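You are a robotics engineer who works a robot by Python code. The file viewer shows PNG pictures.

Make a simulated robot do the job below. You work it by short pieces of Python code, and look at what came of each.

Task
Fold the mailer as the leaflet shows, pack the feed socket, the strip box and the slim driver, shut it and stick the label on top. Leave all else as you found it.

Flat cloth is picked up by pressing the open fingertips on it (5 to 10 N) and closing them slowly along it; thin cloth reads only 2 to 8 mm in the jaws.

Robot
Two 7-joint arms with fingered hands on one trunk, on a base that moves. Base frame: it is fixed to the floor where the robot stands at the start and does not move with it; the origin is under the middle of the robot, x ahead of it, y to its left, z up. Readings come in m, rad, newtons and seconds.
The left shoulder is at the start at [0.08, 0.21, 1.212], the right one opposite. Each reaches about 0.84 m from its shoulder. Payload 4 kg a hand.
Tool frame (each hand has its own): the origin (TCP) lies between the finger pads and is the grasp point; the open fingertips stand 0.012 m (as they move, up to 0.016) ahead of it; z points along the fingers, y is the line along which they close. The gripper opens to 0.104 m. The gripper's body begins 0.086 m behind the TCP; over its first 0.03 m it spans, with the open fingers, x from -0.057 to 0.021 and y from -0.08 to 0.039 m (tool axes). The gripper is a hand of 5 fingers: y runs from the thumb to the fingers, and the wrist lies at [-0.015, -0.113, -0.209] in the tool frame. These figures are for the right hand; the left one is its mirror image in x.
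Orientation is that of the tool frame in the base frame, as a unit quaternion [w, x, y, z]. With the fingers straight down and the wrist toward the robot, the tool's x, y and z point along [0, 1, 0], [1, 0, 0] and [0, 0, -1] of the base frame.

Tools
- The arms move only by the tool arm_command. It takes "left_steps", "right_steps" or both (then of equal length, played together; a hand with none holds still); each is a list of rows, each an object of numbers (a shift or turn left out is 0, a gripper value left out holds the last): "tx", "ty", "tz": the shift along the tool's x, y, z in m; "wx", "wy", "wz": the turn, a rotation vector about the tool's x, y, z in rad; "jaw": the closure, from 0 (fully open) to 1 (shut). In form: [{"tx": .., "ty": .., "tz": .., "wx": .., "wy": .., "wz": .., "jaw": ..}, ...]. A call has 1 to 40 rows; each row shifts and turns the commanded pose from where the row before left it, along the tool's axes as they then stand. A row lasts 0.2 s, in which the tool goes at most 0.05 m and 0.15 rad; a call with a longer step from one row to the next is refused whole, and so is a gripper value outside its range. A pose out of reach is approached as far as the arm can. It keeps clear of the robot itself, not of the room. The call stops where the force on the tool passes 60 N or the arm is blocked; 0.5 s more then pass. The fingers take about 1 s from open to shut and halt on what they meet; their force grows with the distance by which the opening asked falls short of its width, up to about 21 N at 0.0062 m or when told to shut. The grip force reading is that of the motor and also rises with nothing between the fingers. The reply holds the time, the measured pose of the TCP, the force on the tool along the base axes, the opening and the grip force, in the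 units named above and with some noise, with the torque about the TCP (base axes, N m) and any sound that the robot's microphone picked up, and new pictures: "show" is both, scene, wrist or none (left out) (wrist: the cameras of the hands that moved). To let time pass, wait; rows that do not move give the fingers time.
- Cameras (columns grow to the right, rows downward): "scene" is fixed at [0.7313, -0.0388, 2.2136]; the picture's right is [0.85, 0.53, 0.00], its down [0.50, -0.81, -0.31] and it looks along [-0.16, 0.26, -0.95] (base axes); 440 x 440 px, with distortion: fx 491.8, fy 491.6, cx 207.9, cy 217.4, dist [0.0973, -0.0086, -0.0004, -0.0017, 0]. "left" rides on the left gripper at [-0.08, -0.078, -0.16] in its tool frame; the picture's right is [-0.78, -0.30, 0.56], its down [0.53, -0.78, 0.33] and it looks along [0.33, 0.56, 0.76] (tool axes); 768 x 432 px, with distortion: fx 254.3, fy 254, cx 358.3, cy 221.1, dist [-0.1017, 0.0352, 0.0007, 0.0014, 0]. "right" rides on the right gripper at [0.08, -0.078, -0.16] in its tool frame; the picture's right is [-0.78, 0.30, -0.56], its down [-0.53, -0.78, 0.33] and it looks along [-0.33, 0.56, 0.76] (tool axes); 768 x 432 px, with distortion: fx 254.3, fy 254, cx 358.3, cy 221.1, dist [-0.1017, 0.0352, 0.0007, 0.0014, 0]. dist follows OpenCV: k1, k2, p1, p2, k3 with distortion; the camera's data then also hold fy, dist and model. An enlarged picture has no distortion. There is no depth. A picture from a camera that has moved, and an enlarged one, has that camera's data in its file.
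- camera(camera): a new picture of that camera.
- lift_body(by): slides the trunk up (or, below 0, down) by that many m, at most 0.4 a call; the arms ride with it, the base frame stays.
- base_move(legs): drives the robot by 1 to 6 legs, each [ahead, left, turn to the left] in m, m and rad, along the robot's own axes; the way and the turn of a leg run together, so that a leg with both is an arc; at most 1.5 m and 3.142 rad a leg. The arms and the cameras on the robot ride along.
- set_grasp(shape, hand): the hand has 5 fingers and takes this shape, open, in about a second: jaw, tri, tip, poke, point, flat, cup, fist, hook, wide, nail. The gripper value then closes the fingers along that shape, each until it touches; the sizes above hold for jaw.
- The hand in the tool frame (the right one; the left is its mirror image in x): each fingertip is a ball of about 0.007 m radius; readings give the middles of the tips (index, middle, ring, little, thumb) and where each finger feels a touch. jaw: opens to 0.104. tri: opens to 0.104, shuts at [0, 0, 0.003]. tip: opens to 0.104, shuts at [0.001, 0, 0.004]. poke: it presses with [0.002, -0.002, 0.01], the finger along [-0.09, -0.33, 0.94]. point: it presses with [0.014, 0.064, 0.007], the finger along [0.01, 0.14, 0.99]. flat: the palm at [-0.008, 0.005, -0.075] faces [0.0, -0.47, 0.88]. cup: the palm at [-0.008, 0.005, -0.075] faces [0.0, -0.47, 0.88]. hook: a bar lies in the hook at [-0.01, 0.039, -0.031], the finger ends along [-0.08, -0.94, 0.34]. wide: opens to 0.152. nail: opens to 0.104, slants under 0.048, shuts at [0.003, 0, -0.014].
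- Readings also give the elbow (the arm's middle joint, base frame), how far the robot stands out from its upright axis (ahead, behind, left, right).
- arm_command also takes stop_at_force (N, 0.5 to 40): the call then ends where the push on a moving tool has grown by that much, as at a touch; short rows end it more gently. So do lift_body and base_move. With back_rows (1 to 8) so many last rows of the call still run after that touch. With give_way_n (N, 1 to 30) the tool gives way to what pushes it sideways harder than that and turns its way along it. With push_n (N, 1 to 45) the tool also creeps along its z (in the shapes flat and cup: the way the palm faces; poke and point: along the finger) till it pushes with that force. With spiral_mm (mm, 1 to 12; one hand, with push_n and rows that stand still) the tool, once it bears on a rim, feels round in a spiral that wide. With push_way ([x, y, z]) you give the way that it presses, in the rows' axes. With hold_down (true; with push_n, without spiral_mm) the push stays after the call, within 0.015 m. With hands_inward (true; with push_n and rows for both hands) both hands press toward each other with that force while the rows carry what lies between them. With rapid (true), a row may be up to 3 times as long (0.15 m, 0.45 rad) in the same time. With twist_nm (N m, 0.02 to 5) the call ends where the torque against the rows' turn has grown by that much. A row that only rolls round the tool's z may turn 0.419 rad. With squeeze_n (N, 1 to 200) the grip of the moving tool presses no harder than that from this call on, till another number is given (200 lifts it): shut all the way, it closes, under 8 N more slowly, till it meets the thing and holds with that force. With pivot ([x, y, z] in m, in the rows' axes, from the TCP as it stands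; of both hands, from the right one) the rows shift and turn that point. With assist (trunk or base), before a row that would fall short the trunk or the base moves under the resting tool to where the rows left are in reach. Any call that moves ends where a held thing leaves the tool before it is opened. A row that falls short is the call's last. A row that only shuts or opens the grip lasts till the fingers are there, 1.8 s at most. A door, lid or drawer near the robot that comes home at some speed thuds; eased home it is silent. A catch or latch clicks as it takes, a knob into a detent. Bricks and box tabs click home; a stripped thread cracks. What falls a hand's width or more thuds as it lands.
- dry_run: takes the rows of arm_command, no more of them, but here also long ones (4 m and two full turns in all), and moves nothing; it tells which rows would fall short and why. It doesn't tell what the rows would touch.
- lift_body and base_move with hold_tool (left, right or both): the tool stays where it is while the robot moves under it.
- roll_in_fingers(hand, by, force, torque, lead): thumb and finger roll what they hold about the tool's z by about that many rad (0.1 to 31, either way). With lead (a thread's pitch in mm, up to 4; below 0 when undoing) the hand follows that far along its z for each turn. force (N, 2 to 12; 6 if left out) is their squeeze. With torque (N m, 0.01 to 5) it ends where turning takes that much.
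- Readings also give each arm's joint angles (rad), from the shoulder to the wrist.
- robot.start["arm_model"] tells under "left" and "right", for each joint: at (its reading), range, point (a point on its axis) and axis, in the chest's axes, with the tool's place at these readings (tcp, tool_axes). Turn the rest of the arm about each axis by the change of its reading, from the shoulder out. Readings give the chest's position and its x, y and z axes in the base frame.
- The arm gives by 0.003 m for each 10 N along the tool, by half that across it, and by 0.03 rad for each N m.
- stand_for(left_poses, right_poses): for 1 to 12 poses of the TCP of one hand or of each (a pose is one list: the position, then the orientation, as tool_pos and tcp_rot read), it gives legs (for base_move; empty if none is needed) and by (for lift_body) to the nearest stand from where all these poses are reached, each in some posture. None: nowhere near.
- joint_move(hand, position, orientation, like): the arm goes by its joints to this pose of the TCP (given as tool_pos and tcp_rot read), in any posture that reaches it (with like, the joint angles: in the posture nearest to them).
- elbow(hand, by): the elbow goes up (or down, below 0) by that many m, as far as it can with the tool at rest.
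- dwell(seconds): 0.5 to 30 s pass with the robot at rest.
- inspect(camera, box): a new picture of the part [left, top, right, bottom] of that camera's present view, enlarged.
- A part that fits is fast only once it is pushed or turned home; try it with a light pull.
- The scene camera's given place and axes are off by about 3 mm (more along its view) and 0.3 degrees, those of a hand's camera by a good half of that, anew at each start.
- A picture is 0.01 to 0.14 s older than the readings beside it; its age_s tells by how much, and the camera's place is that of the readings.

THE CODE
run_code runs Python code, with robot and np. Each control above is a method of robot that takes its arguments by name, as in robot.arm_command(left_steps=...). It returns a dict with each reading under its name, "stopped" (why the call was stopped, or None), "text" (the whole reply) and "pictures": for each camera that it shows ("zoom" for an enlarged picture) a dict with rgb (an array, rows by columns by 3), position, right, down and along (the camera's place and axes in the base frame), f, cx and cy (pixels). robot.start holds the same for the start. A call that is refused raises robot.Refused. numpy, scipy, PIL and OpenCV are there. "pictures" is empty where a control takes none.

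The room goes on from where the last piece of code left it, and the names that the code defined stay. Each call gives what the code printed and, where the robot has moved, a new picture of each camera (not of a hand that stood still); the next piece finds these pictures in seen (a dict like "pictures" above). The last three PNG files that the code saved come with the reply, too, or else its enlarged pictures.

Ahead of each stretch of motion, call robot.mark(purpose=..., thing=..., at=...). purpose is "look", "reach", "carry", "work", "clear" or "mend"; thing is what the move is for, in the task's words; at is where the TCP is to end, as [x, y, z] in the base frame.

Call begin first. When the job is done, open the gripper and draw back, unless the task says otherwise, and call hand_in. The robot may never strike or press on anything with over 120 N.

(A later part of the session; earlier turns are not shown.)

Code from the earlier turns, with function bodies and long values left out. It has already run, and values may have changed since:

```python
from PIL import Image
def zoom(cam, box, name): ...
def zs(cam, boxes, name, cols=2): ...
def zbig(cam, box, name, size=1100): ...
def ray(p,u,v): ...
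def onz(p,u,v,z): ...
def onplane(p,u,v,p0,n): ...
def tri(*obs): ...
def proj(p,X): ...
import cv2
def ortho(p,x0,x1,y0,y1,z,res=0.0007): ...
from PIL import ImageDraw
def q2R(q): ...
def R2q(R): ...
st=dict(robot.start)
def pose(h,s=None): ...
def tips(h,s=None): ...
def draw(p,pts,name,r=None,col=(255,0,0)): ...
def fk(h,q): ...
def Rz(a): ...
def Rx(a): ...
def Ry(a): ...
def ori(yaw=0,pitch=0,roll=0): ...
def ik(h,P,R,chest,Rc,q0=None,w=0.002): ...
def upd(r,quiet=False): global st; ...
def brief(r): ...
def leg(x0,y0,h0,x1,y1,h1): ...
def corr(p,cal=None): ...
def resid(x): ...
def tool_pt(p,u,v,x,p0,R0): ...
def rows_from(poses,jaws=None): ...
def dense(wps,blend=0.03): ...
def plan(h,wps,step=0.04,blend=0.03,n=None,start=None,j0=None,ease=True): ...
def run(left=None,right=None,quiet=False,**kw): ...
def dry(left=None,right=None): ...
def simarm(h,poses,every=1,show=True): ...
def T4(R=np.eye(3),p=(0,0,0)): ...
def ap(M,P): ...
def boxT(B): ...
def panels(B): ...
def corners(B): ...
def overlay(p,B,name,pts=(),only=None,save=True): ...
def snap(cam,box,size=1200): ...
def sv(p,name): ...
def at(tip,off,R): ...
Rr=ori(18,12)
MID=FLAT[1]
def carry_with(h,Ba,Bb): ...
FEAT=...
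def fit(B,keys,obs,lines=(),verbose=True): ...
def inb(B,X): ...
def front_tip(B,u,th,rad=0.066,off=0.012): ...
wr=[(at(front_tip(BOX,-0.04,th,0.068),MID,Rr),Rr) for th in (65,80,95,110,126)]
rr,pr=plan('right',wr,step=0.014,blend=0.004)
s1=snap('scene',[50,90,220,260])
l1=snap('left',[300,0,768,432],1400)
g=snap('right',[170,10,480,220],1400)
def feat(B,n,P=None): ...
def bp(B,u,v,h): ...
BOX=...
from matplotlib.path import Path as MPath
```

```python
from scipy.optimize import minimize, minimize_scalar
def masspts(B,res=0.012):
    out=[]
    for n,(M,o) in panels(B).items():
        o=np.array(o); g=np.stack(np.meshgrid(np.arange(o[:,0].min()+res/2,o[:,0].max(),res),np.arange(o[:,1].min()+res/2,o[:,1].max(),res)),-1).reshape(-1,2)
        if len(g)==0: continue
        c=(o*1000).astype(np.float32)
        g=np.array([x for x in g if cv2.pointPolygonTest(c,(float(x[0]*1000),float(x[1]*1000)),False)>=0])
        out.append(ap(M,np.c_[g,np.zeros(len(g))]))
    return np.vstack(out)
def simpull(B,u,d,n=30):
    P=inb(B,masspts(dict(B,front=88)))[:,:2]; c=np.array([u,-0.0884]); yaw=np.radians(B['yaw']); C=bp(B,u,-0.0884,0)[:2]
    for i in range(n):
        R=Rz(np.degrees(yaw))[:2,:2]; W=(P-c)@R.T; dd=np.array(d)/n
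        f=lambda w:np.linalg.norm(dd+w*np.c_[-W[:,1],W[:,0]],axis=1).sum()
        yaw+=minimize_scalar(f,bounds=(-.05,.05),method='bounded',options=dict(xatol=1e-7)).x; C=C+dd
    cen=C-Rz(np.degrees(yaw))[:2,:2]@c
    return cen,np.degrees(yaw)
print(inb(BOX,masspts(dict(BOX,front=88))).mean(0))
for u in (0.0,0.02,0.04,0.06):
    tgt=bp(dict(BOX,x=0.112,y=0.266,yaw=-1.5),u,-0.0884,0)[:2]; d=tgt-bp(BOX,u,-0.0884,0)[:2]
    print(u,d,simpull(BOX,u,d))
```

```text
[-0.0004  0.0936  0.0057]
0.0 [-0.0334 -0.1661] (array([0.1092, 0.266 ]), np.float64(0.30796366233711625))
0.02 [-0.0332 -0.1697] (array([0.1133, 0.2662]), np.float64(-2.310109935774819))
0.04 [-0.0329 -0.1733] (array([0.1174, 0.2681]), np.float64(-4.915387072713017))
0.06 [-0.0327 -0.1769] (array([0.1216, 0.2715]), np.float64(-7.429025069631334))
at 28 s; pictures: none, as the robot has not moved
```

```python
WR=np.array([-0.015,-0.113,-0.209]); AX=np.array([0,0.604,0.797])
MCP=np.array([[0.009,0.018,-0.064],[-0.012,0.024,-0.064],[-0.031,0.021,-0.066],[-0.049,0.012,-0.068]]); FL=np.array([0.0865,0.0935,0.0895,0.072])
def finger(m,t,L):
    d=t-m; D=np.linalg.norm(d); l=np.array([.5,.3,.2])*max(L,D)
    def pts(b):
        a=np.array([0,b,1.7*b]); return np.cumsum(np.c_[l*np.cos(a),l*np.sin(a)],0)
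    lo,hi=0,1.9
    for _ in range(25):
        b=(lo+hi)/2
        if np.linalg.norm(pts(b)[-1])>D: lo=b
        else: hi=b
    P=pts(b); ph=np.arctan2(P[-1,1],P[-1,0]); P=P@np.array([[np.cos(ph),-np.sin(ph)],[np.sin(ph),np.cos(ph)]])
    e1=d/D; e2=np.cross([1,0,0],e1); e2/=np.linalg.norm(e2)
    return np.array([m]+[m+a*e1+b*e2 for a,b in P])
def handsph(tp,h):
    tp=np.array(tp,float).copy()
    if h=='left': tp[:,0]*=-1
    S=[];N=[]
    def add(p,r,n): S.append([*p,r]);N.append(n)
    def seg(a,b,r0,r1,n,k=4):
        for s in np.linspace(0,1,k): add(a*(1-s)+b*s,r0*(1-s)+r1*s,n)
    add(WR,0.058,'wrist'); add(WR+0.05*AX,0.043,'link'); add(WR+0.088*AX,0.037,'flange')
    for x in(0.005,-0.018,-0.041):
        for y,z in((-0.032,-0.11),(-0.008,-0.095),(0.014,-0.077)): add((x,y,z),0.017,'palm')
    cam=np.array([0.08,-0.078,-0.16])-0.012*np.array([-0.33,0.56,0.76]); add(cam,0.024,'cam'); seg(cam,WR+0.075*AX,0.009,0.009,'bracket')
    for i,n in enumerate(('idx','mid','ring','lit')):
        J=finger(MCP[i],tp[i],FL[i]); r=[0.0105,0.0098,0.0088,0.0075]
        for k in range(3): seg(J[k],J[k+1],r[k],r[k+1],n+('tip' if k==2 else ''),4 if k==0 else 3)
    b=np.array([0.004,-0.025,-0.092]); t=tp[4]
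    seg(b,b+(t-b)*.5,0.023,0.015,'thenar',4); seg(b+(t-b)*.5,b+(t-b)*.8,0.014,0.0105,'thumb',3); seg(b+(t-b)*.85,t,0.009,0.0075,'thumbtip',3)
    S=np.array(S)
    if h=='left': S[:,0]*=-1
    return S,N
def wsph(h,p=None,R=None,tp=None):
    if p is None: p,R=pose(h)
    S,N=handsph(st[h+'_fingertips'] if tp is None else tp,h); S=S.copy(); S[:,:3]=S[:,:3]@R.T+p; return S,N
def drawsph(pic,S,im=None,col=(255,255,0)):
    c=corr(pic); im=im or Image.fromarray(pic['rgb']); d=ImageDraw.Draw(im)
    for x,y,z,r in S:
        X=np.array([x,y,z]); zc=(X-c['position'])@c['along']
        if zc<0.05: continue
        u,v=proj(c,X); rr=r*c['f']/zc; d.ellipse([u-rr,v-rr,u+rr,v+rr],outline=col)
    return im
def pandist(S,M,o):
    "distance from each sphere to a panel"
    Q=ap(np.linalg.inv(M),S[:,:3]); o=np.array(o,float); c=(o*1000).astype(np.float32)
    din=np.array([max(0,-cv2.pointPolygonTest(c,(float(q[0]*1000),float(q[1]*1000)),True))/1000 for q in Q])
    dz=np.maximum(np.abs(Q[:,2]+0.0015)-0.0015,0)
    return np.hypot(din,dz)-S[:,3],Q
def clear(S,N,B,lim=0.006,skip=()):
    out=[]
    for n,(M,o) in panels(B).items():
        if n in skip: continue
        d,Q=pandist(S,M,o); best={}
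        for i in np.where(d<lim)[0]:
            if N[i] not in best or d[i]<best[N[i]][0]: best[N[i]]=(d[i],Q[i,2])
        out+=['%s/%s%s%.0f'%(n,k,'(in)' if v[1]>-0.0015 else '(out)',v[0]*1000) for k,v in best.items()]
    return ' '.join(out)
def hh(Sa_,Na,Sb,Nb):
    D=np.linalg.norm(Sa_[:,None,:3]-Sb[None,:,:3],axis=2)-Sa_[:,None,3]-Sb[None,:,3]; i,j=np.unravel_index(D.argmin(),D.shape); return '%s-%s %.0f'%(Na[i],Nb[j],D[i,j]*1000)
def armsph(S,N,pts):
    ex=[[*(pts[3]*(1-s)+pts[5]*s),0.055 if s==0 else 0.045] for s in np.linspace(0,0.8,6)]
    return np.vstack([S,ex]),N+['elbow']+['forearm']*5
SL,NL=wsph('left'); SR,NR=wsph('right')
im=drawsph(s1,SL); drawsph(s1,SR,im).save('z1.png')
g3=snap('right',[360,0,660,200],1400); drawsph(g3,SL).save('z2.png')
print(clear(SL,NL,BOX),'|',clear(SR,NR,BOX),'|',hh(SL,NL,SR,NR))
```

```text
base/idxtip(in)2 base/midtip(in)5 base/ringtip(in)6 base/thumbtip(in)2 back/idxtip(in)2 back/midtip(in)4 back/ringtip(in)6 | front/midtip(out)0 front/ringtip(out)5 | thenar-midtip 38
at 28 s; pictures: z1.png, z2.png
```

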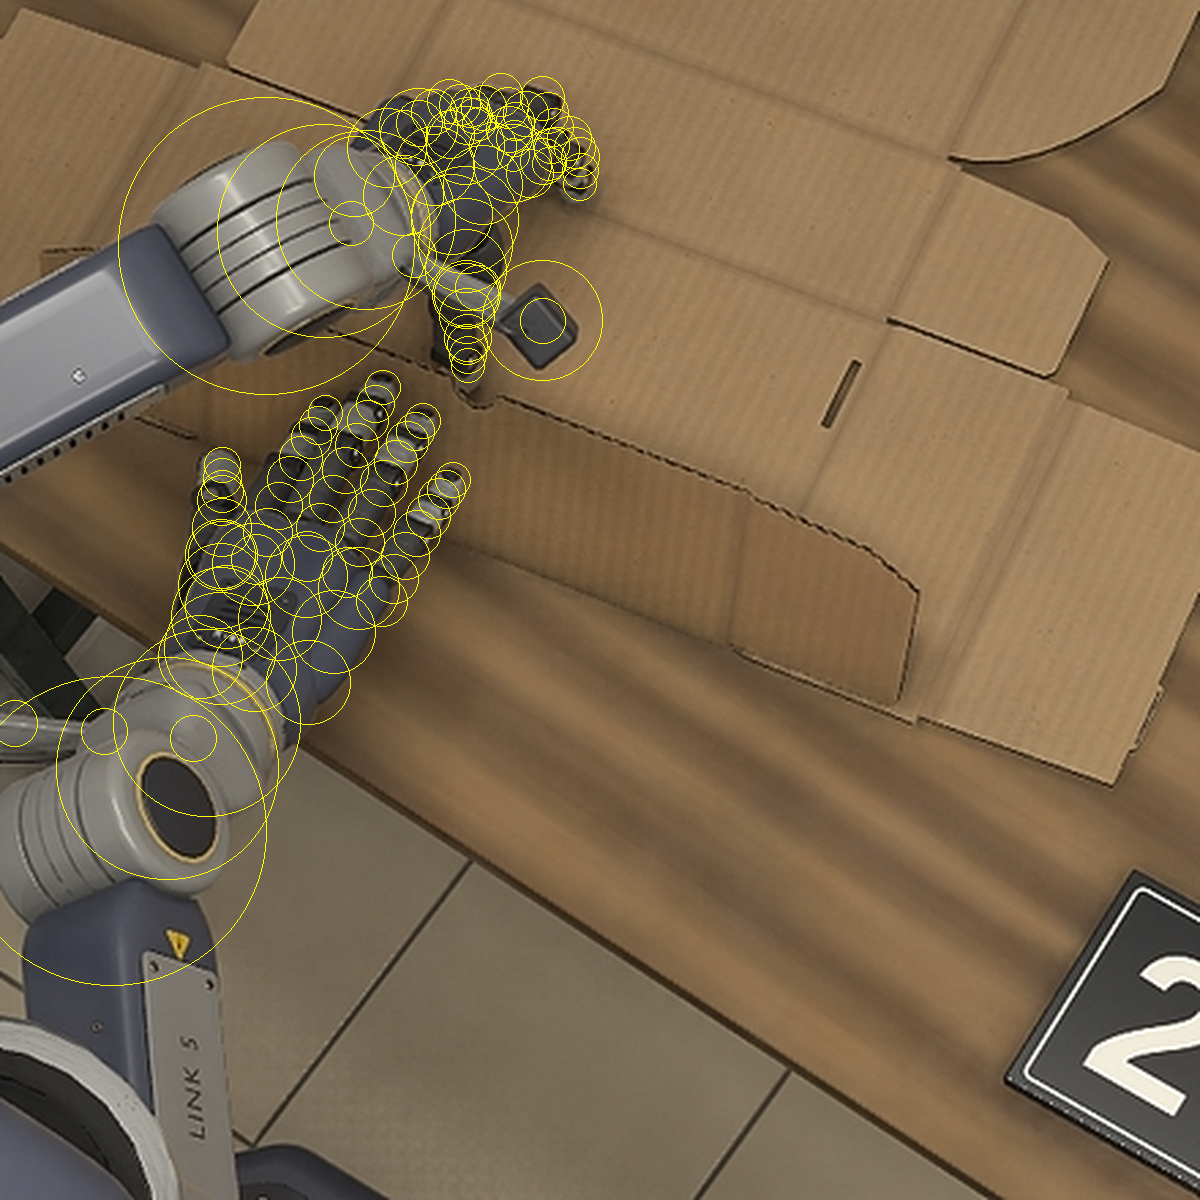

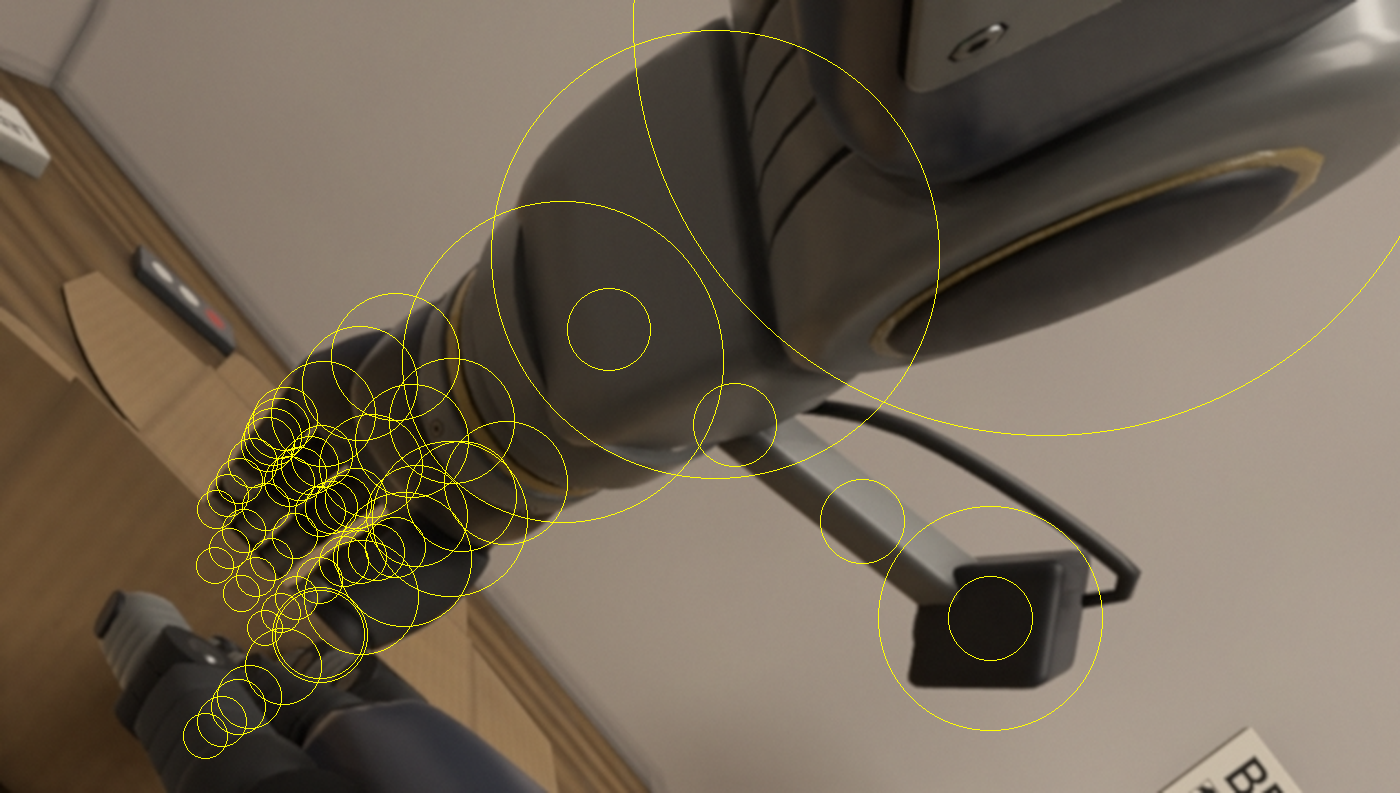

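```python
OBJ={'plate':((0.557,0.317),(0.076,0.054),0,0.79),'disp':((0.717,0.375),(0.062,0.062),-5,0.858),'fix':((0.541,0.543),(0.04,0.026),5,0.80),
     'block':((0.74,-0.9),(0.155,0.93),-2,0.946),'leaflet':((0.70,0.77),(0.22,0.13),-1.5,1.05),'strip':((0.78,0.507),(0.042,0.028),29,0.80),'driver':((-0.228,0.695),(0.06,0.021),68,0.80),'remote':((-0.09,0.8),(0.04,0.018),30,0.79)}
def envclear(S,N,lim=0.02):
    out=[]
    edge=0.2345-0.027*S[:,0]
    d=np.hypot(np.maximum(edge-S[:,1],0),np.maximum(S[:,2]-0.7795,0))-S[:,3]; i=d.argmin()
    if d[i]<min(lim,0.008): out.append('TABLE/%s %.0f'%(N[i],d[i]*1000))
    d=S[:,0]-S[:,3]-(-0.322+0.024*S[:,1]); i=d.argmin()
    if d[i]<lim+0.02: out.append('WALL/%s %.0f'%(N[i],d[i]*1000))
    for n,(c,hs,yaw,zt) in OBJ.items():
        Q=(S[:,:2]-c)@Rz(yaw)[:2,:2]; e=np.maximum(np.abs(Q)-hs,0); d=np.sqrt((e**2).sum(1)+np.maximum(S[:,2]-zt,0)**2)-S[:,3]; i=d.argmin()
        if d[i]<lim: out.append('%s/%s %.0f'%(n.upper(),N[i],d[i]*1000))
    return ' '.join(out)
def check(pl=None,pr=None,Bs=None,tl=None,tr=None,every=1,lim=0.006,skip=(),joints=False,q0={}):
    n=max(len(pl or []),len(pr or [])); ch=np.array(st['chest position']); Rc=np.array(st['chest axes']).T
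    P={'left':list(pl or [pose('left')]),'right':list(pr or [pose('right')])}; TP={'left':tl,'right':tr}
    q={h:np.array(q0.get(h,st[h+'_joint angles'])) for h in P}
    for i in range(n):
        B=BOX if Bs is None else (Bs(i) if callable(Bs) else Bs); S={};txt=''
        for h in P:
            p,R=P[h][min(i,len(P[h])-1)]; q[h],e,pts=ik(h,p,R,ch,Rc,q[h]); tp=TP[h](i) if callable(TP[h]) else TP[h]
            S[h]=armsph(*wsph(h,p,R,tp),pts)
            if len(P[h])>1 or i==0 or callable(Bs):
                txt+=' | %s: %s %s %s'%(h[0].upper(),clear(*S[h],B,lim,skip),envclear(*S[h]),'IKERR %.3f'%e if e>0.002 else '')
                if joints and len(P[h])>1: txt+=str(q[h].round(2))
        if i%every==0 or i==n-1: print(i,hh(*S['left'],*S['right']),txt)
    return q
B2=dict(BOX,x=0.113,y=0.266,yaw=-1.5,front=88)
Rl0=ori(72,14)
wr=[(at(front_tip(BOX,-0.04,105,0.068),MID,Rr),Rr),(at(front_tip(BOX,-0.035,78,0.07),MID,Rr),Rr),
    (at([0.25,0.30,0.89],MID,ori(35,12)),ori(35,12)),(at([0.37,0.37,0.905],MID,ori(58,12)),ori(58,12)),(at(bp(B2,0.24,0.21,0.085),MID,Rl0),Rl0)]
rr,pr=plan('right',wr,step=0.04,blend=0.02)
p,R=pose('left'); RA=ori(BOX['yaw']-3,-0.3)
wl=[(p+[0,0,0.02],R),(bp(BOX,0.02,-0.012,0.03),RA)]
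rl,pl=plan('left',wl,step=0.025,blend=0.01); k=len(rr)-len(rl); print(len(rr),k)
check([pl[0]]*k+pl,pr,dict(BOX,front=88))
dry([{}]*k+rl,rr)
```

```text
16 11
0 forearm-cam 17  | L: base/idxtip(in)2 base/midtip(in)5 base/ringtip(in)6 base/thumbtip(in)2 back/idxtip(in)2 back/midtip(in)4 back/ringtip(in)6 TABLE/idxtip 5  | R: front/idx(in)-9 front/idxtip(in)-9 front/mid(in)-8 front/midtip(in)6 front/ring(in)-9 front/ringtip(in)2 front/lit(out)-4 front/littip(out)-8  
1 forearm-cam 22  | L: base/idxtip(in)2 base/midtip(in)5 base/ringtip(in)6 base/thumbtip(in)2 back/idxtip(in)2 back/midtip(in)4 back/ringtip(in)6 TABLE/idxtip 5  | R: front/idx(out)2 front/idxtip(in)-6 front/mid(in)-6 front/midtip(in)-6 front/ring(in)-9 front/ringtip(in)-9 front/littip(out)-3  
2 forearm-cam 36  | L: base/idxtip(in)2 base/midtip(in)5 base/ringtip(in)6 base/thumbtip(in)2 back/idxtip(in)2 back/midtip(in)4 back/ringtip(in)6 TABLE/idxtip 5  | R: front/midtip(out)-3 front/ringtip(out)4  
3 forearm-cam 74  | L: base/idxtip(in)2 base/midtip(in)5 base/ringtip(in)6 base/thumbtip(in)2 back/idxtip(in)2 back/midtip(in)4 back/ringtip(in)6 TABLE/idxtip 5  | R:   
4 link-midtip 88  | L: base/idxtip(in)2 base/midtip(in)5 base/ringtip(in)6 base/thumbtip(in)2 back/idxtip(in)2 back/midtip(in)4 back/ringtip(in)6 TABLE/idxtip 5  | R:   
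5 cam-midtip 88  | L: base/idxtip(in)2 base/midtip(in)5 base/ringtip(in)6 base/thumbtip(in)2 back/idxtip(in)2 back/midtip(in)4 back/ringtip(in)6 TABLE/idxtip 5  | R:   
6 cam-midtip 90  | L: base/idxtip(in)2 base/midtip(in)5 base/ringtip(in)6 base/thumbtip(in)2 back/idxtip(in)2 back/midtip(in)4 back/ringtip(in)6 TABLE/idxtip 5  | R:   
7 cam-midtip 96  | L: base/idxtip(in)2 base/midtip(in)5 base/ringtip(in)6 base/thumbtip(in)2 back/idxtip(in)2 back/midtip(in)4 back/ringtip(in)6 TABLE/idxtip 5  | R:   
8 cam-midtip 101  | L: base/idxtip(in)2 base/midtip(in)5 base/ringtip(in)6 base/thumbtip(in)2 back/idxtip(in)2 back/midtip(in)4 back/ringtip(in)6 TABLE/idxtip 5  | R:   
9 cam-midtip 112  | L: base/idxtip(in)2 base/midtip(in)5 base/ringtip(in)6 base/thumbtip(in)2 back/idxtip(in)2 back/midtip(in)4 back/ringtip(in)6 TABLE/idxtip 5  | R:   
10 cam-midtip 128  | L: base/idxtip(in)2 base/midtip(in)5 base/ringtip(in)6 base/thumbtip(in)2 back/idxtip(in)2 back/midtip(in)4 back/ringtip(in)6 TABLE/idxtip 5  | R:   
11 cam-midtip 148  | L: base/idxtip(in)2 base/midtip(in)5 base/ringtip(in)6 base/thumbtip(in)2 back/idxtip(in)2 back/midtip(in)4 back/ringtip(in)6 TABLE/idxtip 5  | R:   
12 cam-midtip 160  | L:    | R:   
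13 cam-midtip 158  | L:    | R:   IKERR 0.008
14 cam-idxtip 157  | L:    | R:   IKERR 0.036
15 cam-thumbtip 159  | L:    | R:   IKERR 0.055
16 cam-thumbtip 159  | L:    | R:   IKERR 0.064
every row is in reach
at 28 s; pictures: scene
```

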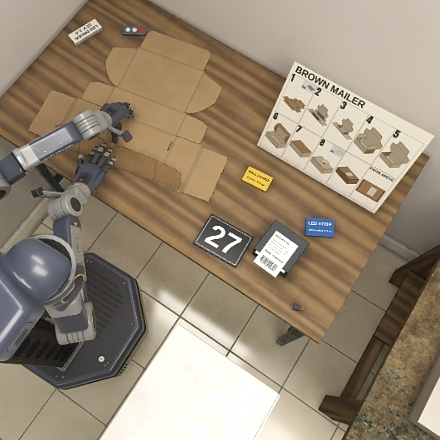

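```python
print(st['right_joint angles'])
a=simarm('right',pr,2)
def back_pt(B,u,th,rad,off=0.012):
    t=np.radians(th); return ap(boxT(B),[u,0.0884+rad*np.cos(t)+off*np.sin(t),rad*np.sin(t)-off*np.cos(t)])
LIDP=[(bp(B2,0.235,0.205,0.016),ori(72,14)),(bp(B2,0.10,0.2,0.014),ori(78,14)),(back_pt(B2,0.10,30,0.11),ori(85,14)),(back_pt(B2,0.10,55,0.10),ori(103,10)),(back_pt(B2,0.105,80,0.085),ori(125,5)),(back_pt(B2,0.105,100,0.074),ori(132,0)),(back_pt(B2,0.105,125,0.07),ori(130,0))]
ch=np.array(st['chest position']); Rc=np.array(st['chest axes']).T
for q0 in ([-0.3,0.6,0.3,0.9,0.6,-1.2,-1.0],[-0.3,0.6,-0.3,0.9,-2.3,1.2,2.0],[0.3,0.6,-0.8,0.9,1.6,-1.2,-1.5]):
    q=np.array(q0);print('seed',q0)
    for x,R in LIDP:
        q,e,pts=ik('right',at(x,MID,R),R,ch,Rc,q); print('  err %.4f'%e,q.round(2),pts[3].round(2),pts[5].round(2))
```

```text
[0.002, -0.162, -0.731, 1.637, -0.585, -0.756, 0.639]
0 err 0.0000 [ 0.   -0.16 -0.74  1.64 -0.58 -0.76  0.64] elb [ 0.38 -0.1   0.98] wr [0.18 0.12 0.98]
2 err 0.0000 [-0.02 -0.31 -0.7   1.74 -0.65 -0.74  0.62] elb [ 0.39 -0.14  0.99] wr [0.19 0.09 0.99]
4 err 0.0000 [-0.29 -0.48 -0.22  1.94 -0.2  -0.62  0.13] elb [ 0.42 -0.18  1.01] wr [0.28 0.08 1.  ]
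6 err 0.0000 [-0.65 -0.6   0.32  2.04  0.42 -0.63 -0.32] elb [ 0.48 -0.19  1.04] wr [0.37 0.09 1.02]
8 err 0.0000 [-0.98 -0.67  0.84  1.95  1.04 -0.76 -0.77] elb [ 0.53 -0.16  1.05] wr [0.45 0.13 1.03]
10 err 0.0000 [-1.31 -0.72  1.29  1.7   1.43 -0.98 -1.1 ] elb [ 0.56 -0.11  1.05] wr [0.53 0.19 1.04]
12 err 0.0000 [-1.69 -0.82  1.58  1.33  1.69 -1.13 -1.38] elb [ 0.59 -0.03  1.07] wr [0.59 0.27 1.03]
14 err 0.0355 [-1.85 -0.87  1.57  1.15  1.86 -1.03 -1.6 ] elb [0.6  0.01 1.08] wr [0.59 0.3  1.01]
16 err 0.0635 [-1.85 -0.85  1.57  1.14  1.87 -0.97 -1.68] elb [0.59 0.01 1.07] wr [0.59 0.3  1.  ]
seed [-0.3, 0.6, 0.3, 0.9, 0.6, -1.2, -1.0]
  err 0.0002 [ 0.47  0.86  0.3   0.19  0.62 -1.39 -2.11] [0.46 0.16 1.06] [0.6  0.39 0.93]
  err 0.0000 [ 0.15  0.72  0.31  0.43  0.69 -1.36 -1.95] [0.39 0.14 1.03] [0.47 0.41 0.93]
  err 0.0000 [ 0.16  0.78  0.27  0.44  0.67 -1.48 -1.97] [0.39 0.16 1.05] [0.48 0.43 0.96]
  err 0.0000 [ 0.15  0.96  0.17  0.29  0.58 -1.64 -2.09] [0.4  0.19 1.08] [0.46 0.48 1.01]
  err 0.0039 [ 0.08  1.14  0.06  0.05  0.49 -1.68 -2.33] [0.39 0.23 1.13] [0.41 0.51 1.04]
  err 0.0000 [ 0.03  1.    0.02  0.35  0.45 -1.8  -2.32] [0.37 0.2  1.09] [0.38 0.5  1.05]
  err 0.0000 [ 0.03  0.81  0.03  0.65  0.46 -1.89 -2.26] [0.37 0.17 1.05] [0.39 0.47 1.04]
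seed [-0.3, 0.6, -0.3, 0.9, -2.3, 1.2, 2.0]
  err 0.0002 [ 0.52  0.86 -0.12  0.18 -2.14  1.37  1.06] [0.48 0.15 1.06] [0.6  0.39 0.93]
  err 0.0000 [ 0.27  0.71 -0.13  0.43 -2.11  1.3   1.24] [0.42 0.14 1.03] [0.47 0.41 0.93]
  err 0.0000 [ 0.27  0.78 -0.16  0.44 -2.12  1.42  1.23] [0.42 0.15 1.04] [0.48 0.43 0.96]
  err 0.0000 [ 0.22  0.96 -0.25  0.29 -2.18  1.6   1.09] [0.42 0.19 1.08] [0.46 0.48 1.01]
  err 0.0039 [ 0.09  1.14 -0.34  0.05 -2.26  1.67  0.82] [0.4  0.23 1.13] [0.41 0.51 1.04]
  err 0.0000 [ 0.1   1.01 -0.39  0.35 -2.31  1.76  0.87] [0.4 0.2 1.1] [0.38 0.5  1.05]
  err 0.0000 [ 0.17  0.83 -0.39  0.65 -2.33  1.82  0.98] [0.41 0.17 1.06] [0.39 0.47 1.04]
seed [0.3, 0.6, -0.8, 0.9, 1.6, -1.2, -1.5]
  err 0.0001 [ 0.58  0.89 -0.76  0.18  1.6  -1.31 -2.07] [0.5  0.14 1.07] [0.6  0.39 0.93]
  err 0.0000 [ 0.43  0.77 -0.81  0.43  1.58 -1.18 -1.87] [0.46 0.14 1.05] [0.47 0.41 0.93]
  err 0.0000 [ 0.42  0.84 -0.83  0.44  1.57 -1.31 -1.88] [0.47 0.15 1.06] [0.48 0.43 0.96]
  err 0.0000 [ 0.3   1.   -0.88  0.29  1.55 -1.52 -2.03] [0.46 0.19 1.1 ] [0.46 0.48 1.01]
  err 0.0039 [ 0.11  1.15 -0.94  0.05  1.48 -1.66 -2.32] [0.41 0.23 1.14] [0.41 0.51 1.04]
  err 0.0000 [ 0.19  1.07 -1.01  0.35  1.41 -1.67 -2.23] [0.43 0.21 1.12] [0.38 0.5  1.05]
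  err 0.0000 [ 0.35  0.94 -1.04  0.65  1.37 -1.66 -2.08] [0.46 0.18 1.09] [0.39 0.47 1.04]
at 28 s; pictures: none, as the robot has not moved
```

```python
wr=[(at(front_tip(BOX,-0.04,105,0.068),MID,Rr),Rr),(at(front_tip(BOX,-0.035,78,0.07),MID,Rr),Rr),
    (at([0.25,0.295,0.89],MID,ori(35,12)),ori(35,12)),(at([0.365,0.35,0.905],MID,ori(56,12)),ori(56,12)),(at([0.37,0.40,0.905],MID,ori(66,14)),ori(66,14))]
rr,pr=plan('right',wr,step=0.04,blend=0.02); k=len(rr)-len(rl)
dry([{}]*k+rl,rr)
robot.mark(purpose='clear',thing='mailer front wall',at=list(wr[-1][0]))
r=run([{}]*k+rl,rr); print(r['right_joint angles'], np.array(r['left_tool_pos'])-wl[-1][0])
BOX['front']=88
s1=snap('scene',[50,90,220,260]); overlay(s1,BOX,'z1.png',tips('left'))
l1=snap('left',[300,0,768,432],1400); overlay(l1,BOX,'z2.png')
g=snap('right',[0,0,450,300],1400); overlay(g,BOX,'z3.png',tips('left'))
```

```text
every row is in reach
t=32.3 stopped=None
  l p=[0.1495, 0.4184, 0.8027] F=[0.5, -0.6, 0.0] w=0.0891 g=0.1 elbow=[-0.0216, 0.0612, 0.9902]
  r p=[0.4545, 0.3506, 0.8577] F=[-0.3, 0.3, 0.3] w=0.0 g=0.2 elbow=[0.5905, -0.0009, 1.0717]
  > left joints allow a turn about the tool's z of: [2.094, -1.222]
  > right joints allow a turn about the tool's z of: [2.094, 0.0]
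[-1.813, -0.845, 1.682, 1.199, 1.749, -1.223, -1.491] [-0.0016 -0.0039 -0.0098]
at 32 s; pictures: scene, right, left, z1.png, z2.png, z3.png
```

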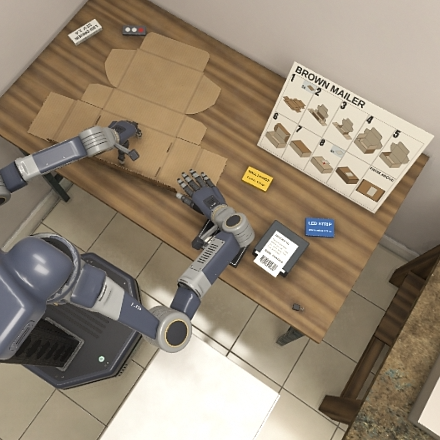

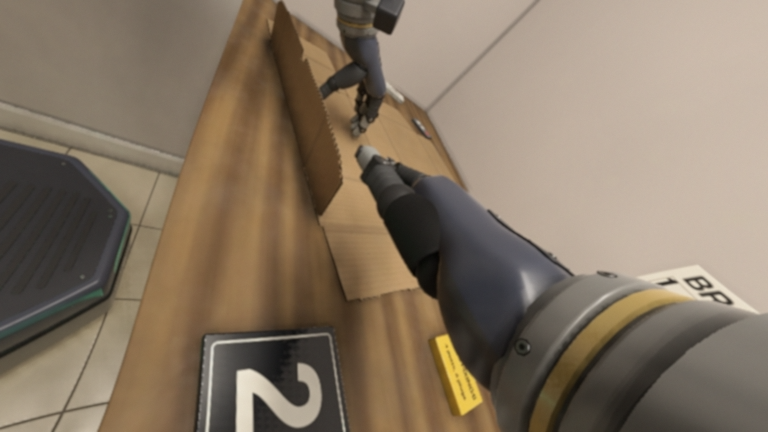

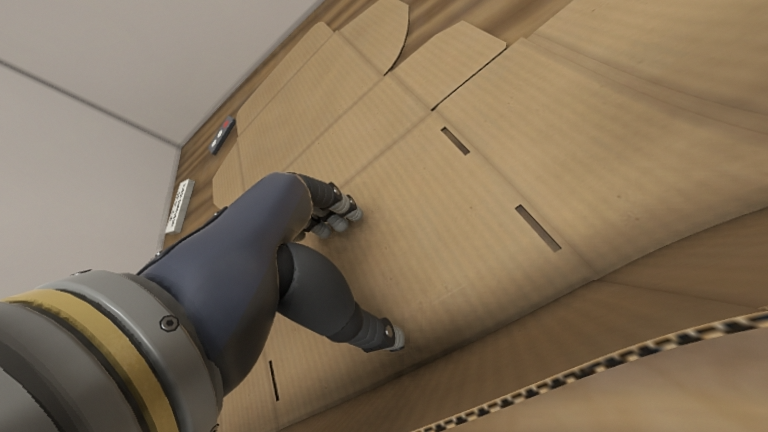

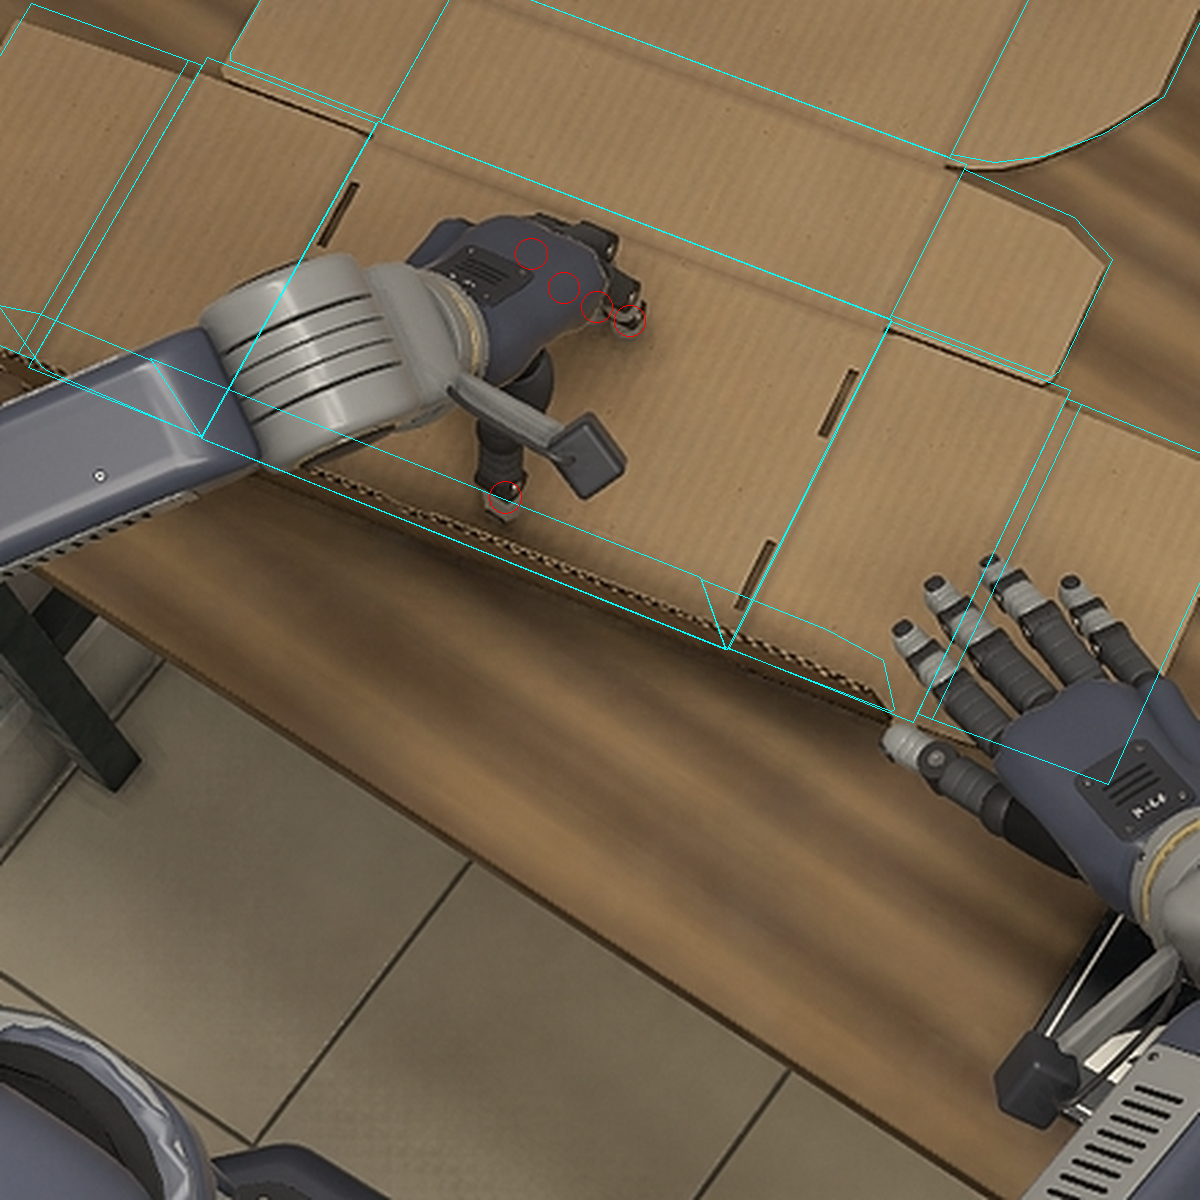

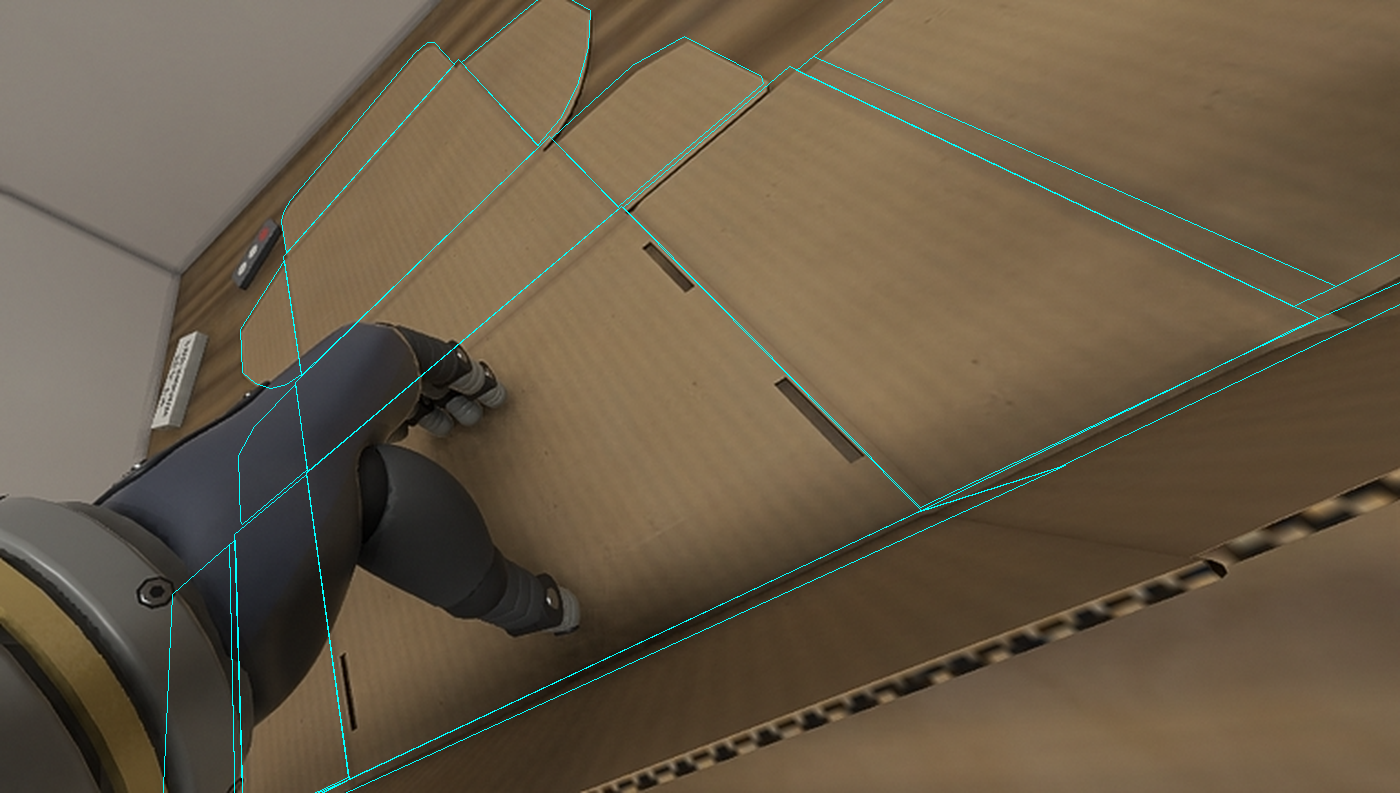

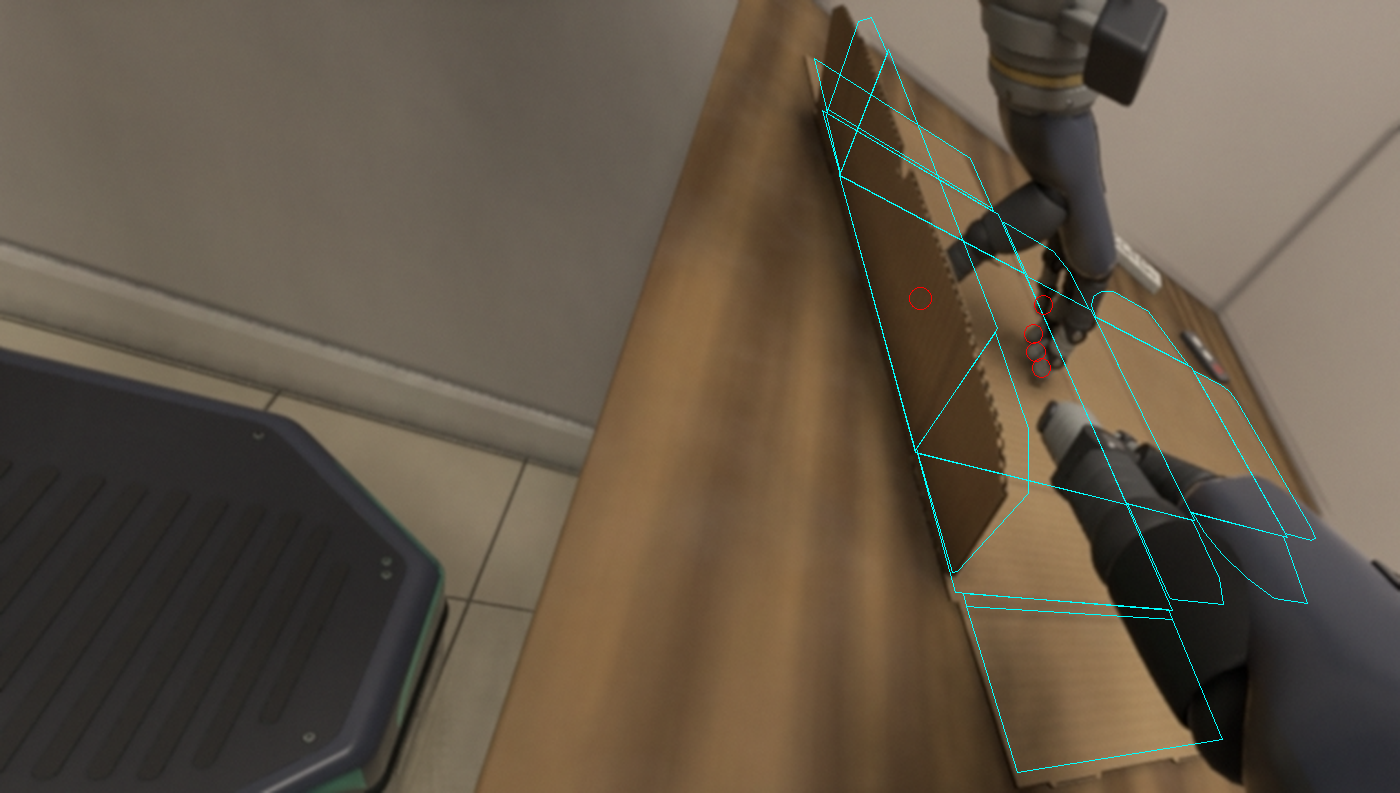

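```python
BOX=fit(BOX,['x','y','yaw','front'],[(s1,'slotRfar',838,403),(s1,'slotRnear',755,575),(s1,'slotLfar',338,215),(s1,'baseBR',884,329),(s1,'baseBL',374,134),(s1,'hingeR',946,166),(l1,'slotRfar',668,267),(l1,'slotRnear',820,420),(l1,'slotLnear',348,692),(g,'earFR.m',1006,497),(l1,'frontR.m',1212,567)],
 [(s1,'frontL.m','frontR.m',600,580),(s1,'frontL.m','frontR.m',330,476),(l1,'frontL.m','frontR.m',1000,644),(l1,'frontL.m','frontR.m',700,757),(g,'frontL.m','frontR.m',940,245)])
print(inb(BOX,tips('left')))
qn=np.array(st['right_joint angles']); ch=np.array(st['chest position']); Rc=np.array(st['chest axes']).T
Ph,Rh=at([0.37,0.42,0.91],MID,ori(70,14)),ori(70,14)
for seed in ([0.5,0.6,-0.3,0.9,1.0,-1.4,-1.9],[0.0,0.6,0.4,0.9,0.6,-1.4,-1.9],[-0.4,0.6,0.9,0.9,0.3,-1.4,-1.9]):
    q1,e,pts=ik('right',Ph,Rh,ch,Rc,seed); print(q1.round(2),e,pts[3])
    for s in np.linspace(0,1,6):
        p,R,pts=fk('right',qn*(1-s)+q1*s); print('   ',(Rc@(p+R@MID)+ch).round(3),(Rc@pts[3]+ch).round(2),(Rc@pts[5]+ch).round(2))
```

```text
{'x': 0.1317, 'y': 0.4249, 'yaw': 9.4114, 'front': 81.8063} res mm [ 0.8  0.   0.5  0.3  1.5 -0.4  1.1 -0.1 -0.4  1.  -0.7  0.3 -1.1 -0.2 -1.3  0.2 -0.6  1.1 -0.4 -1.4  1.1 -0.1 -0.8 -1.2  0.4  0.2 -0.3]
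[[ 0.0252  0.0413  0.0134]
 [ 0.0086  0.0422  0.0139]
 [-0.0081  0.0436  0.0174]
 [-0.0229  0.0464  0.0338]
 [ 0.0132 -0.0611  0.0194]]
[ 0.71  0.58 -0.22  1.03  1.01 -1.72 -1.65] 1.0801877250023304e-05 [0.4688 0.0736 1.0112]
    [0.369 0.399 0.903] [ 0.59 -0.    1.07] [0.61 0.3  1.04]
    [0.33  0.251 0.776] [ 0.52 -0.1   1.02] [0.58 0.17 0.9 ]
    [0.209 0.215 0.775] [ 0.43 -0.11  0.99] [0.48 0.14 0.84]
    [0.146 0.286 0.841] [ 0.36 -0.05  0.97] [0.43 0.22 0.86]
    [0.201 0.379 0.897] [0.38 0.03 0.98] [0.48 0.31 0.94]
    [0.37 0.42 0.91] [0.47 0.07 1.01] [0.61 0.34 1.04]
[ 0.33  0.61  0.49  1.03  0.58 -1.88 -1.81] 9.683274731053579e-06 [0.4094 0.1162 1.0169]
    [0.369 0.399 0.903] [ 0.59 -0.    1.07] [0.61 0.3  1.04]
    [0.35  0.268 0.781] [ 0.52 -0.08  1.02] [0.59 0.19 0.91]
    [0.256 0.219 0.757] [ 0.43 -0.1   0.98] [0.52 0.15 0.85]
    [0.193 0.267 0.796] [ 0.36 -0.05  0.97] [0.47 0.21 0.86]
    [0.228 0.358 0.855] [0.35 0.04 0.98] [0.5  0.29 0.93]
    [0.37 0.42 0.91] [0.41 0.12 1.02] [0.61 0.34 1.04]
[ 0.13  0.72  0.93  1.03  0.25 -1.94 -1.96] 1.5309261022307645e-05 [0.3758 0.1519 1.0385]
    [0.369 0.399 0.903] [ 0.59 -0.    1.07] [0.61 0.3  1.04]
    [0.358 0.279 0.781] [ 0.52 -0.08  1.01] [0.6  0.2  0.92]
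    [0.276 0.228 0.746] [ 0.42 -0.09  0.98] [0.53 0.16 0.86]
    [0.216 0.268 0.775] [ 0.34 -0.03  0.97] [0.48 0.21 0.86]
    [0.243 0.354 0.836] [0.32 0.06 0.99] [0.51 0.29 0.93]
    [0.37 0.42 0.91] [0.38 0.15 1.04] [0.61 0.34 1.04]
at 32 s; pictures: none, as the robot has not moved
```

```python
def W(x,yaw,pitch=14,roll=0,off=None):
    R=ori(yaw,pitch,roll); return (at(x,MID if off is None else off,R),R)
for name,wr in dict(A=[W([0.39,0.40,0.91],25),W([0.40,0.52,0.91],25),W([0.37,0.48,0.90],70)],
                    B=[W([0.36,0.39,0.92],15),W([0.38,0.54,0.91],15),W([0.37,0.48,0.90],70)],
                    C=[W([0.33,0.37,0.92],30),W([0.33,0.50,0.91],30),W([0.37,0.48,0.90],70)],
                    D=[W([0.34,0.42,0.92],10),W([0.35,0.55,0.91],25),W([0.37,0.48,0.90],70)]).items():
    rr,pr=plan('right',wr,step=0.045,blend=0.03); print(name,len(rr)); a=simarm('right',pr,3)
```

```text
A 16
0 err 0.0000 [-1.83 -0.85  1.69  1.18  1.75 -1.22 -1.5 ] elb [0.59 0.   1.07] wr [0.61 0.3  1.03]
3 err 0.0000 [-1.57 -0.74  1.55  1.46  1.56 -1.03 -1.21] elb [ 0.57 -0.06  1.05] wr [0.58 0.24 1.04]
6 err 0.0000 [-1.15 -0.59  1.23  1.78  1.1  -0.81 -0.73] elb [ 0.52 -0.12  1.03] wr [0.51 0.18 1.04]
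9 err 0.0000 [-1.82 -0.7   1.67  1.41  1.18 -0.73 -0.65] elb [ 0.56 -0.01  1.04] wr [0.52 0.29 1.04]
12 err 0.0248 [-1.85 -0.88  1.57  1.24  1.78 -0.81 -1.27] elb [0.6  0.01 1.08] wr [0.57 0.3  1.03]
15 err 0.0562 [-1.85 -0.92  1.57  1.17  1.92 -0.96 -1.59] elb [0.6  0.01 1.09] wr [0.6  0.31 1.03]
16 err 0.0596 [-1.85 -0.93  1.57  1.17  1.93 -0.98 -1.62] elb [0.6  0.01 1.09] wr [0.6  0.31 1.03]
B 19
0 err 0.0000 [-1.83 -0.85  1.69  1.18  1.75 -1.22 -1.5 ] elb [0.59 0.   1.07] wr [0.61 0.3  1.03]
3 err 0.0000 [-1.56 -0.73  1.53  1.5   1.52 -1.01 -1.16] elb [ 0.57 -0.06  1.05] wr [0.56 0.24 1.04]
6 err 0.0000 [-1.11 -0.56  1.13  1.86  0.95 -0.8  -0.59] elb [ 0.51 -0.13  1.02] wr [0.48 0.17 1.05]
9 err 0.0000 [-0.89 -0.07  1.12  1.78  0.51 -0.96 -0.58] elb [ 0.38 -0.07  0.97] wr [0.44 0.22 1.05]
12 err 0.0000 [-0.34  0.45  1.    1.4   0.44 -1.27 -1.21] elb [0.31 0.07 1.  ] wr [0.5  0.31 1.04]
15 err 0.0000 [ 0.02  0.64  0.87  1.09  0.41 -1.59 -1.62] elb [0.36 0.13 1.02] wr [0.57 0.35 1.03]
18 err 0.0000 [ 0.26  0.82  0.73  0.72  0.32 -1.73 -1.9 ] elb [0.41 0.17 1.06] wr [0.61 0.39 1.03]
19 err 0.0000 [ 0.28  0.85  0.72  0.68  0.31 -1.73 -1.92] elb [0.41 0.17 1.06] wr [0.61 0.4  1.03]
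C 15
0 err 0.0000 [-1.83 -0.85  1.69  1.18  1.75 -1.22 -1.5 ] elb [0.59 0.   1.07] wr [0.61 0.3  1.03]
3 err 0.0000 [-1.5  -0.71  1.48  1.56  1.49 -1.01 -1.14] elb [ 0.56 -0.07  1.05] wr [0.55 0.23 1.04]
6 err 0.0000 [-1.11 -0.53  1.08  1.88  0.91 -0.81 -0.58] elb [ 0.51 -0.12  1.02] wr [0.46 0.17 1.05]
9 err 0.0014 [-1.85 -0.72  1.57  1.46  1.22 -0.71 -0.67] elb [ 0.56 -0.    1.05] wr [0.49 0.29 1.04]
12 err 0.0344 [-1.85 -0.87  1.57  1.25  1.8  -0.86 -1.37] elb [0.59 0.01 1.08] wr [0.57 0.3  1.03]
15 err 0.0596 [-1.85 -0.93  1.57  1.17  1.93 -0.98 -1.62] elb [0.6  0.01 1.09] wr [0.6  0.31 1.03]
D 18
0 err 0.0000 [-1.83 -0.85  1.69  1.18  1.75 -1.22 -1.5 ] elb [0.59 0.   1.07] wr [0.61 0.3  1.03]
3 err 0.0000 [-1.6  -0.73  1.54  1.48  1.52 -0.99 -1.14] elb [ 0.57 -0.05  1.05] wr [0.56 0.25 1.04]
6 err 0.0000 [-1.24 -0.49  1.22  1.81  0.86 -0.81 -0.52] elb [ 0.5  -0.1   1.01] wr [0.47 0.2  1.05]
9 err 0.0001 [-0.91 -0.05  1.06  1.78  0.44 -0.94 -0.51] elb [ 0.38 -0.07  0.97] wr [0.42 0.22 1.05]
12 err 0.0000 [-0.25  0.51  0.93  1.3   0.45 -1.34 -1.31] elb [0.32 0.09 1.01] wr [0.5  0.33 1.04]
15 err 0.0000 [ 0.11  0.71  0.8   0.96  0.39 -1.64 -1.72] elb [0.37 0.15 1.04] wr [0.58 0.37 1.03]
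18 err 0.0000 [ 0.28  0.84  0.7   0.68  0.32 -1.73 -1.92] elb [0.41 0.17 1.06] wr [0.61 0.4  1.03]
at 32 s; pictures: none, as the robot has not moved
```

```python
robot.mark(purpose='reach',thing='mailer',at=list(pose('left')[0]))
r=upd(robot.base_move(legs=[[0.06,0,0]],hold_tool='left')); print(r['robot x, y, heading'],r['left_joint angles'],r['right_joint angles'])
print(inb(BOX,tips('left')))
l1=snap('left',[300,0,768,432],1400); overlay(l1,BOX,'z2.png')
B2=dict(BOX,x=0.113,y=0.266,yaw=-1.5)
TH=np.array(st['left_fingertips'][4])
RA0=ori(BOX['yaw']-4,1.0); RA1=ori(-1.5,1.0)
u0=0.018
wl=[(at(bp(BOX,u0,-0.078,0.0105),TH,RA0),RA0),(at(bp(B2,u0,-0.080,0.0105),TH,RA1),RA1)]
rl,pl=plan('left',wl,step=0.022,blend=0.004)
wr=[W([0.37,0.46,0.915],20)]
rr,pr=plan('right',wr,n=len(rl)); print(len(rl))
def Bmix(Ba,Bb,s): return {k:Ba.get(k,0)*(1-s)+Bb.get(k,0)*s for k in set(Ba)|set(Bb)}
check(pl,pr,lambda i:Bmix(BOX,B2,np.clip((pl[i][0][1]-wl[0][0][1])/(wl[1][0][1]-wl[0][0][1]),0,1)),every=2,joints=True)
dry(rl,rr)
```

```text
t=34.2 stopped=None
  l p=[0.1497, 0.4184, 0.8031] F=[-0.9, 0.0, -0.2] w=0.0891 g=0.1 elbow=[-0.0344, 0.0753, 0.9764]
  r p=[0.4542, 0.4088, 0.8571] F=[-0.4, 0.0, 0.6] w=0.0 g=0.1 elbow=[0.5903, 0.0605, 1.0732]
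[0.1602, -0.0575, 1.577] [-0.394, 0.255, -0.265, 1.391, -0.363, -1.204, 0.819] [-1.808, -0.845, 1.681, 1.203, 1.749, -1.225, -1.489]
[[ 0.0253  0.0413  0.014 ]
 [ 0.0087  0.0422  0.0145]
 [-0.008   0.0435  0.0179]
 [-0.0228  0.0462  0.0343]
 [ 0.0135 -0.0612  0.0196]]
11
0 cam-thumbtip 141  | L:   [-0.39  0.26 -0.26  1.39 -0.36 -1.2   0.82] | R:   [-1.82 -0.85  1.68  1.19  1.75 -1.22 -1.49]
2 cam-thumbtip 134  | L: base/idxtip(in)4 base/midtip(in)4 base/thumbtip(in)3 front/thumbtip(in)4 TABLE/thumbtip 6 [-0.42  0.18 -0.29  1.43 -0.45 -1.16  0.9 ] | R:   [-1.73 -0.8   1.64  1.3   1.68 -1.14 -1.38]
4 cam-thumbtip 153  | L: base/idxtip(in)4 base/midtip(in)4 base/thumbtip(in)3 front/thumbtip(in)4 TABLE/thumbtip 6 [-0.43  0.05 -0.31  1.57 -0.49 -1.16  0.89] | R:   [-1.55 -0.73  1.53  1.49  1.53 -1.01 -1.17]
6 cam-cam 159  | L: base/idxtip(in)4 base/midtip(in)4 base/thumbtip(in)3 front/thumbtip(in)3 TABLE/thumbtip 6 [-0.45 -0.09 -0.33  1.68 -0.53 -1.15  0.9 ] | R:   [-1.37 -0.65  1.39  1.66  1.31 -0.89 -0.93]
8 cam-cam 133  | L: base/idxtip(in)4 base/midtip(in)4 base/thumbtip(in)3 front/thumbtip(in)3 TABLE/idxtip 7 [-0.48 -0.22 -0.35  1.78 -0.59 -1.13  0.93] | R:   [-1.17 -0.58  1.2   1.81  1.03 -0.81 -0.66]
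10 cam-cam 121  | L: base/idxtip(in)4 base/midtip(in)4 base/thumbtip(in)3 front/thumbtip(in)2 TABLE/idxtip 7 [-0.51 -0.32 -0.36  1.84 -0.64 -1.11  0.96] | R:   [-1.   -0.53  1.02  1.9   0.79 -0.76 -0.45]
11 cam-cam 120  | L: base/idxtip(in)4 base/midtip(in)4 base/thumbtip(in)3 front/thumbtip(in)2 TABLE/idxtip 7 [-0.51 -0.33 -0.37  1.85 -0.65 -1.11  0.97] | R:   [-0.97 -0.52  0.99  1.91  0.74 -0.76 -0.41]
every row is in reach
at 34 s; pictures: scene, right, z2.png
```

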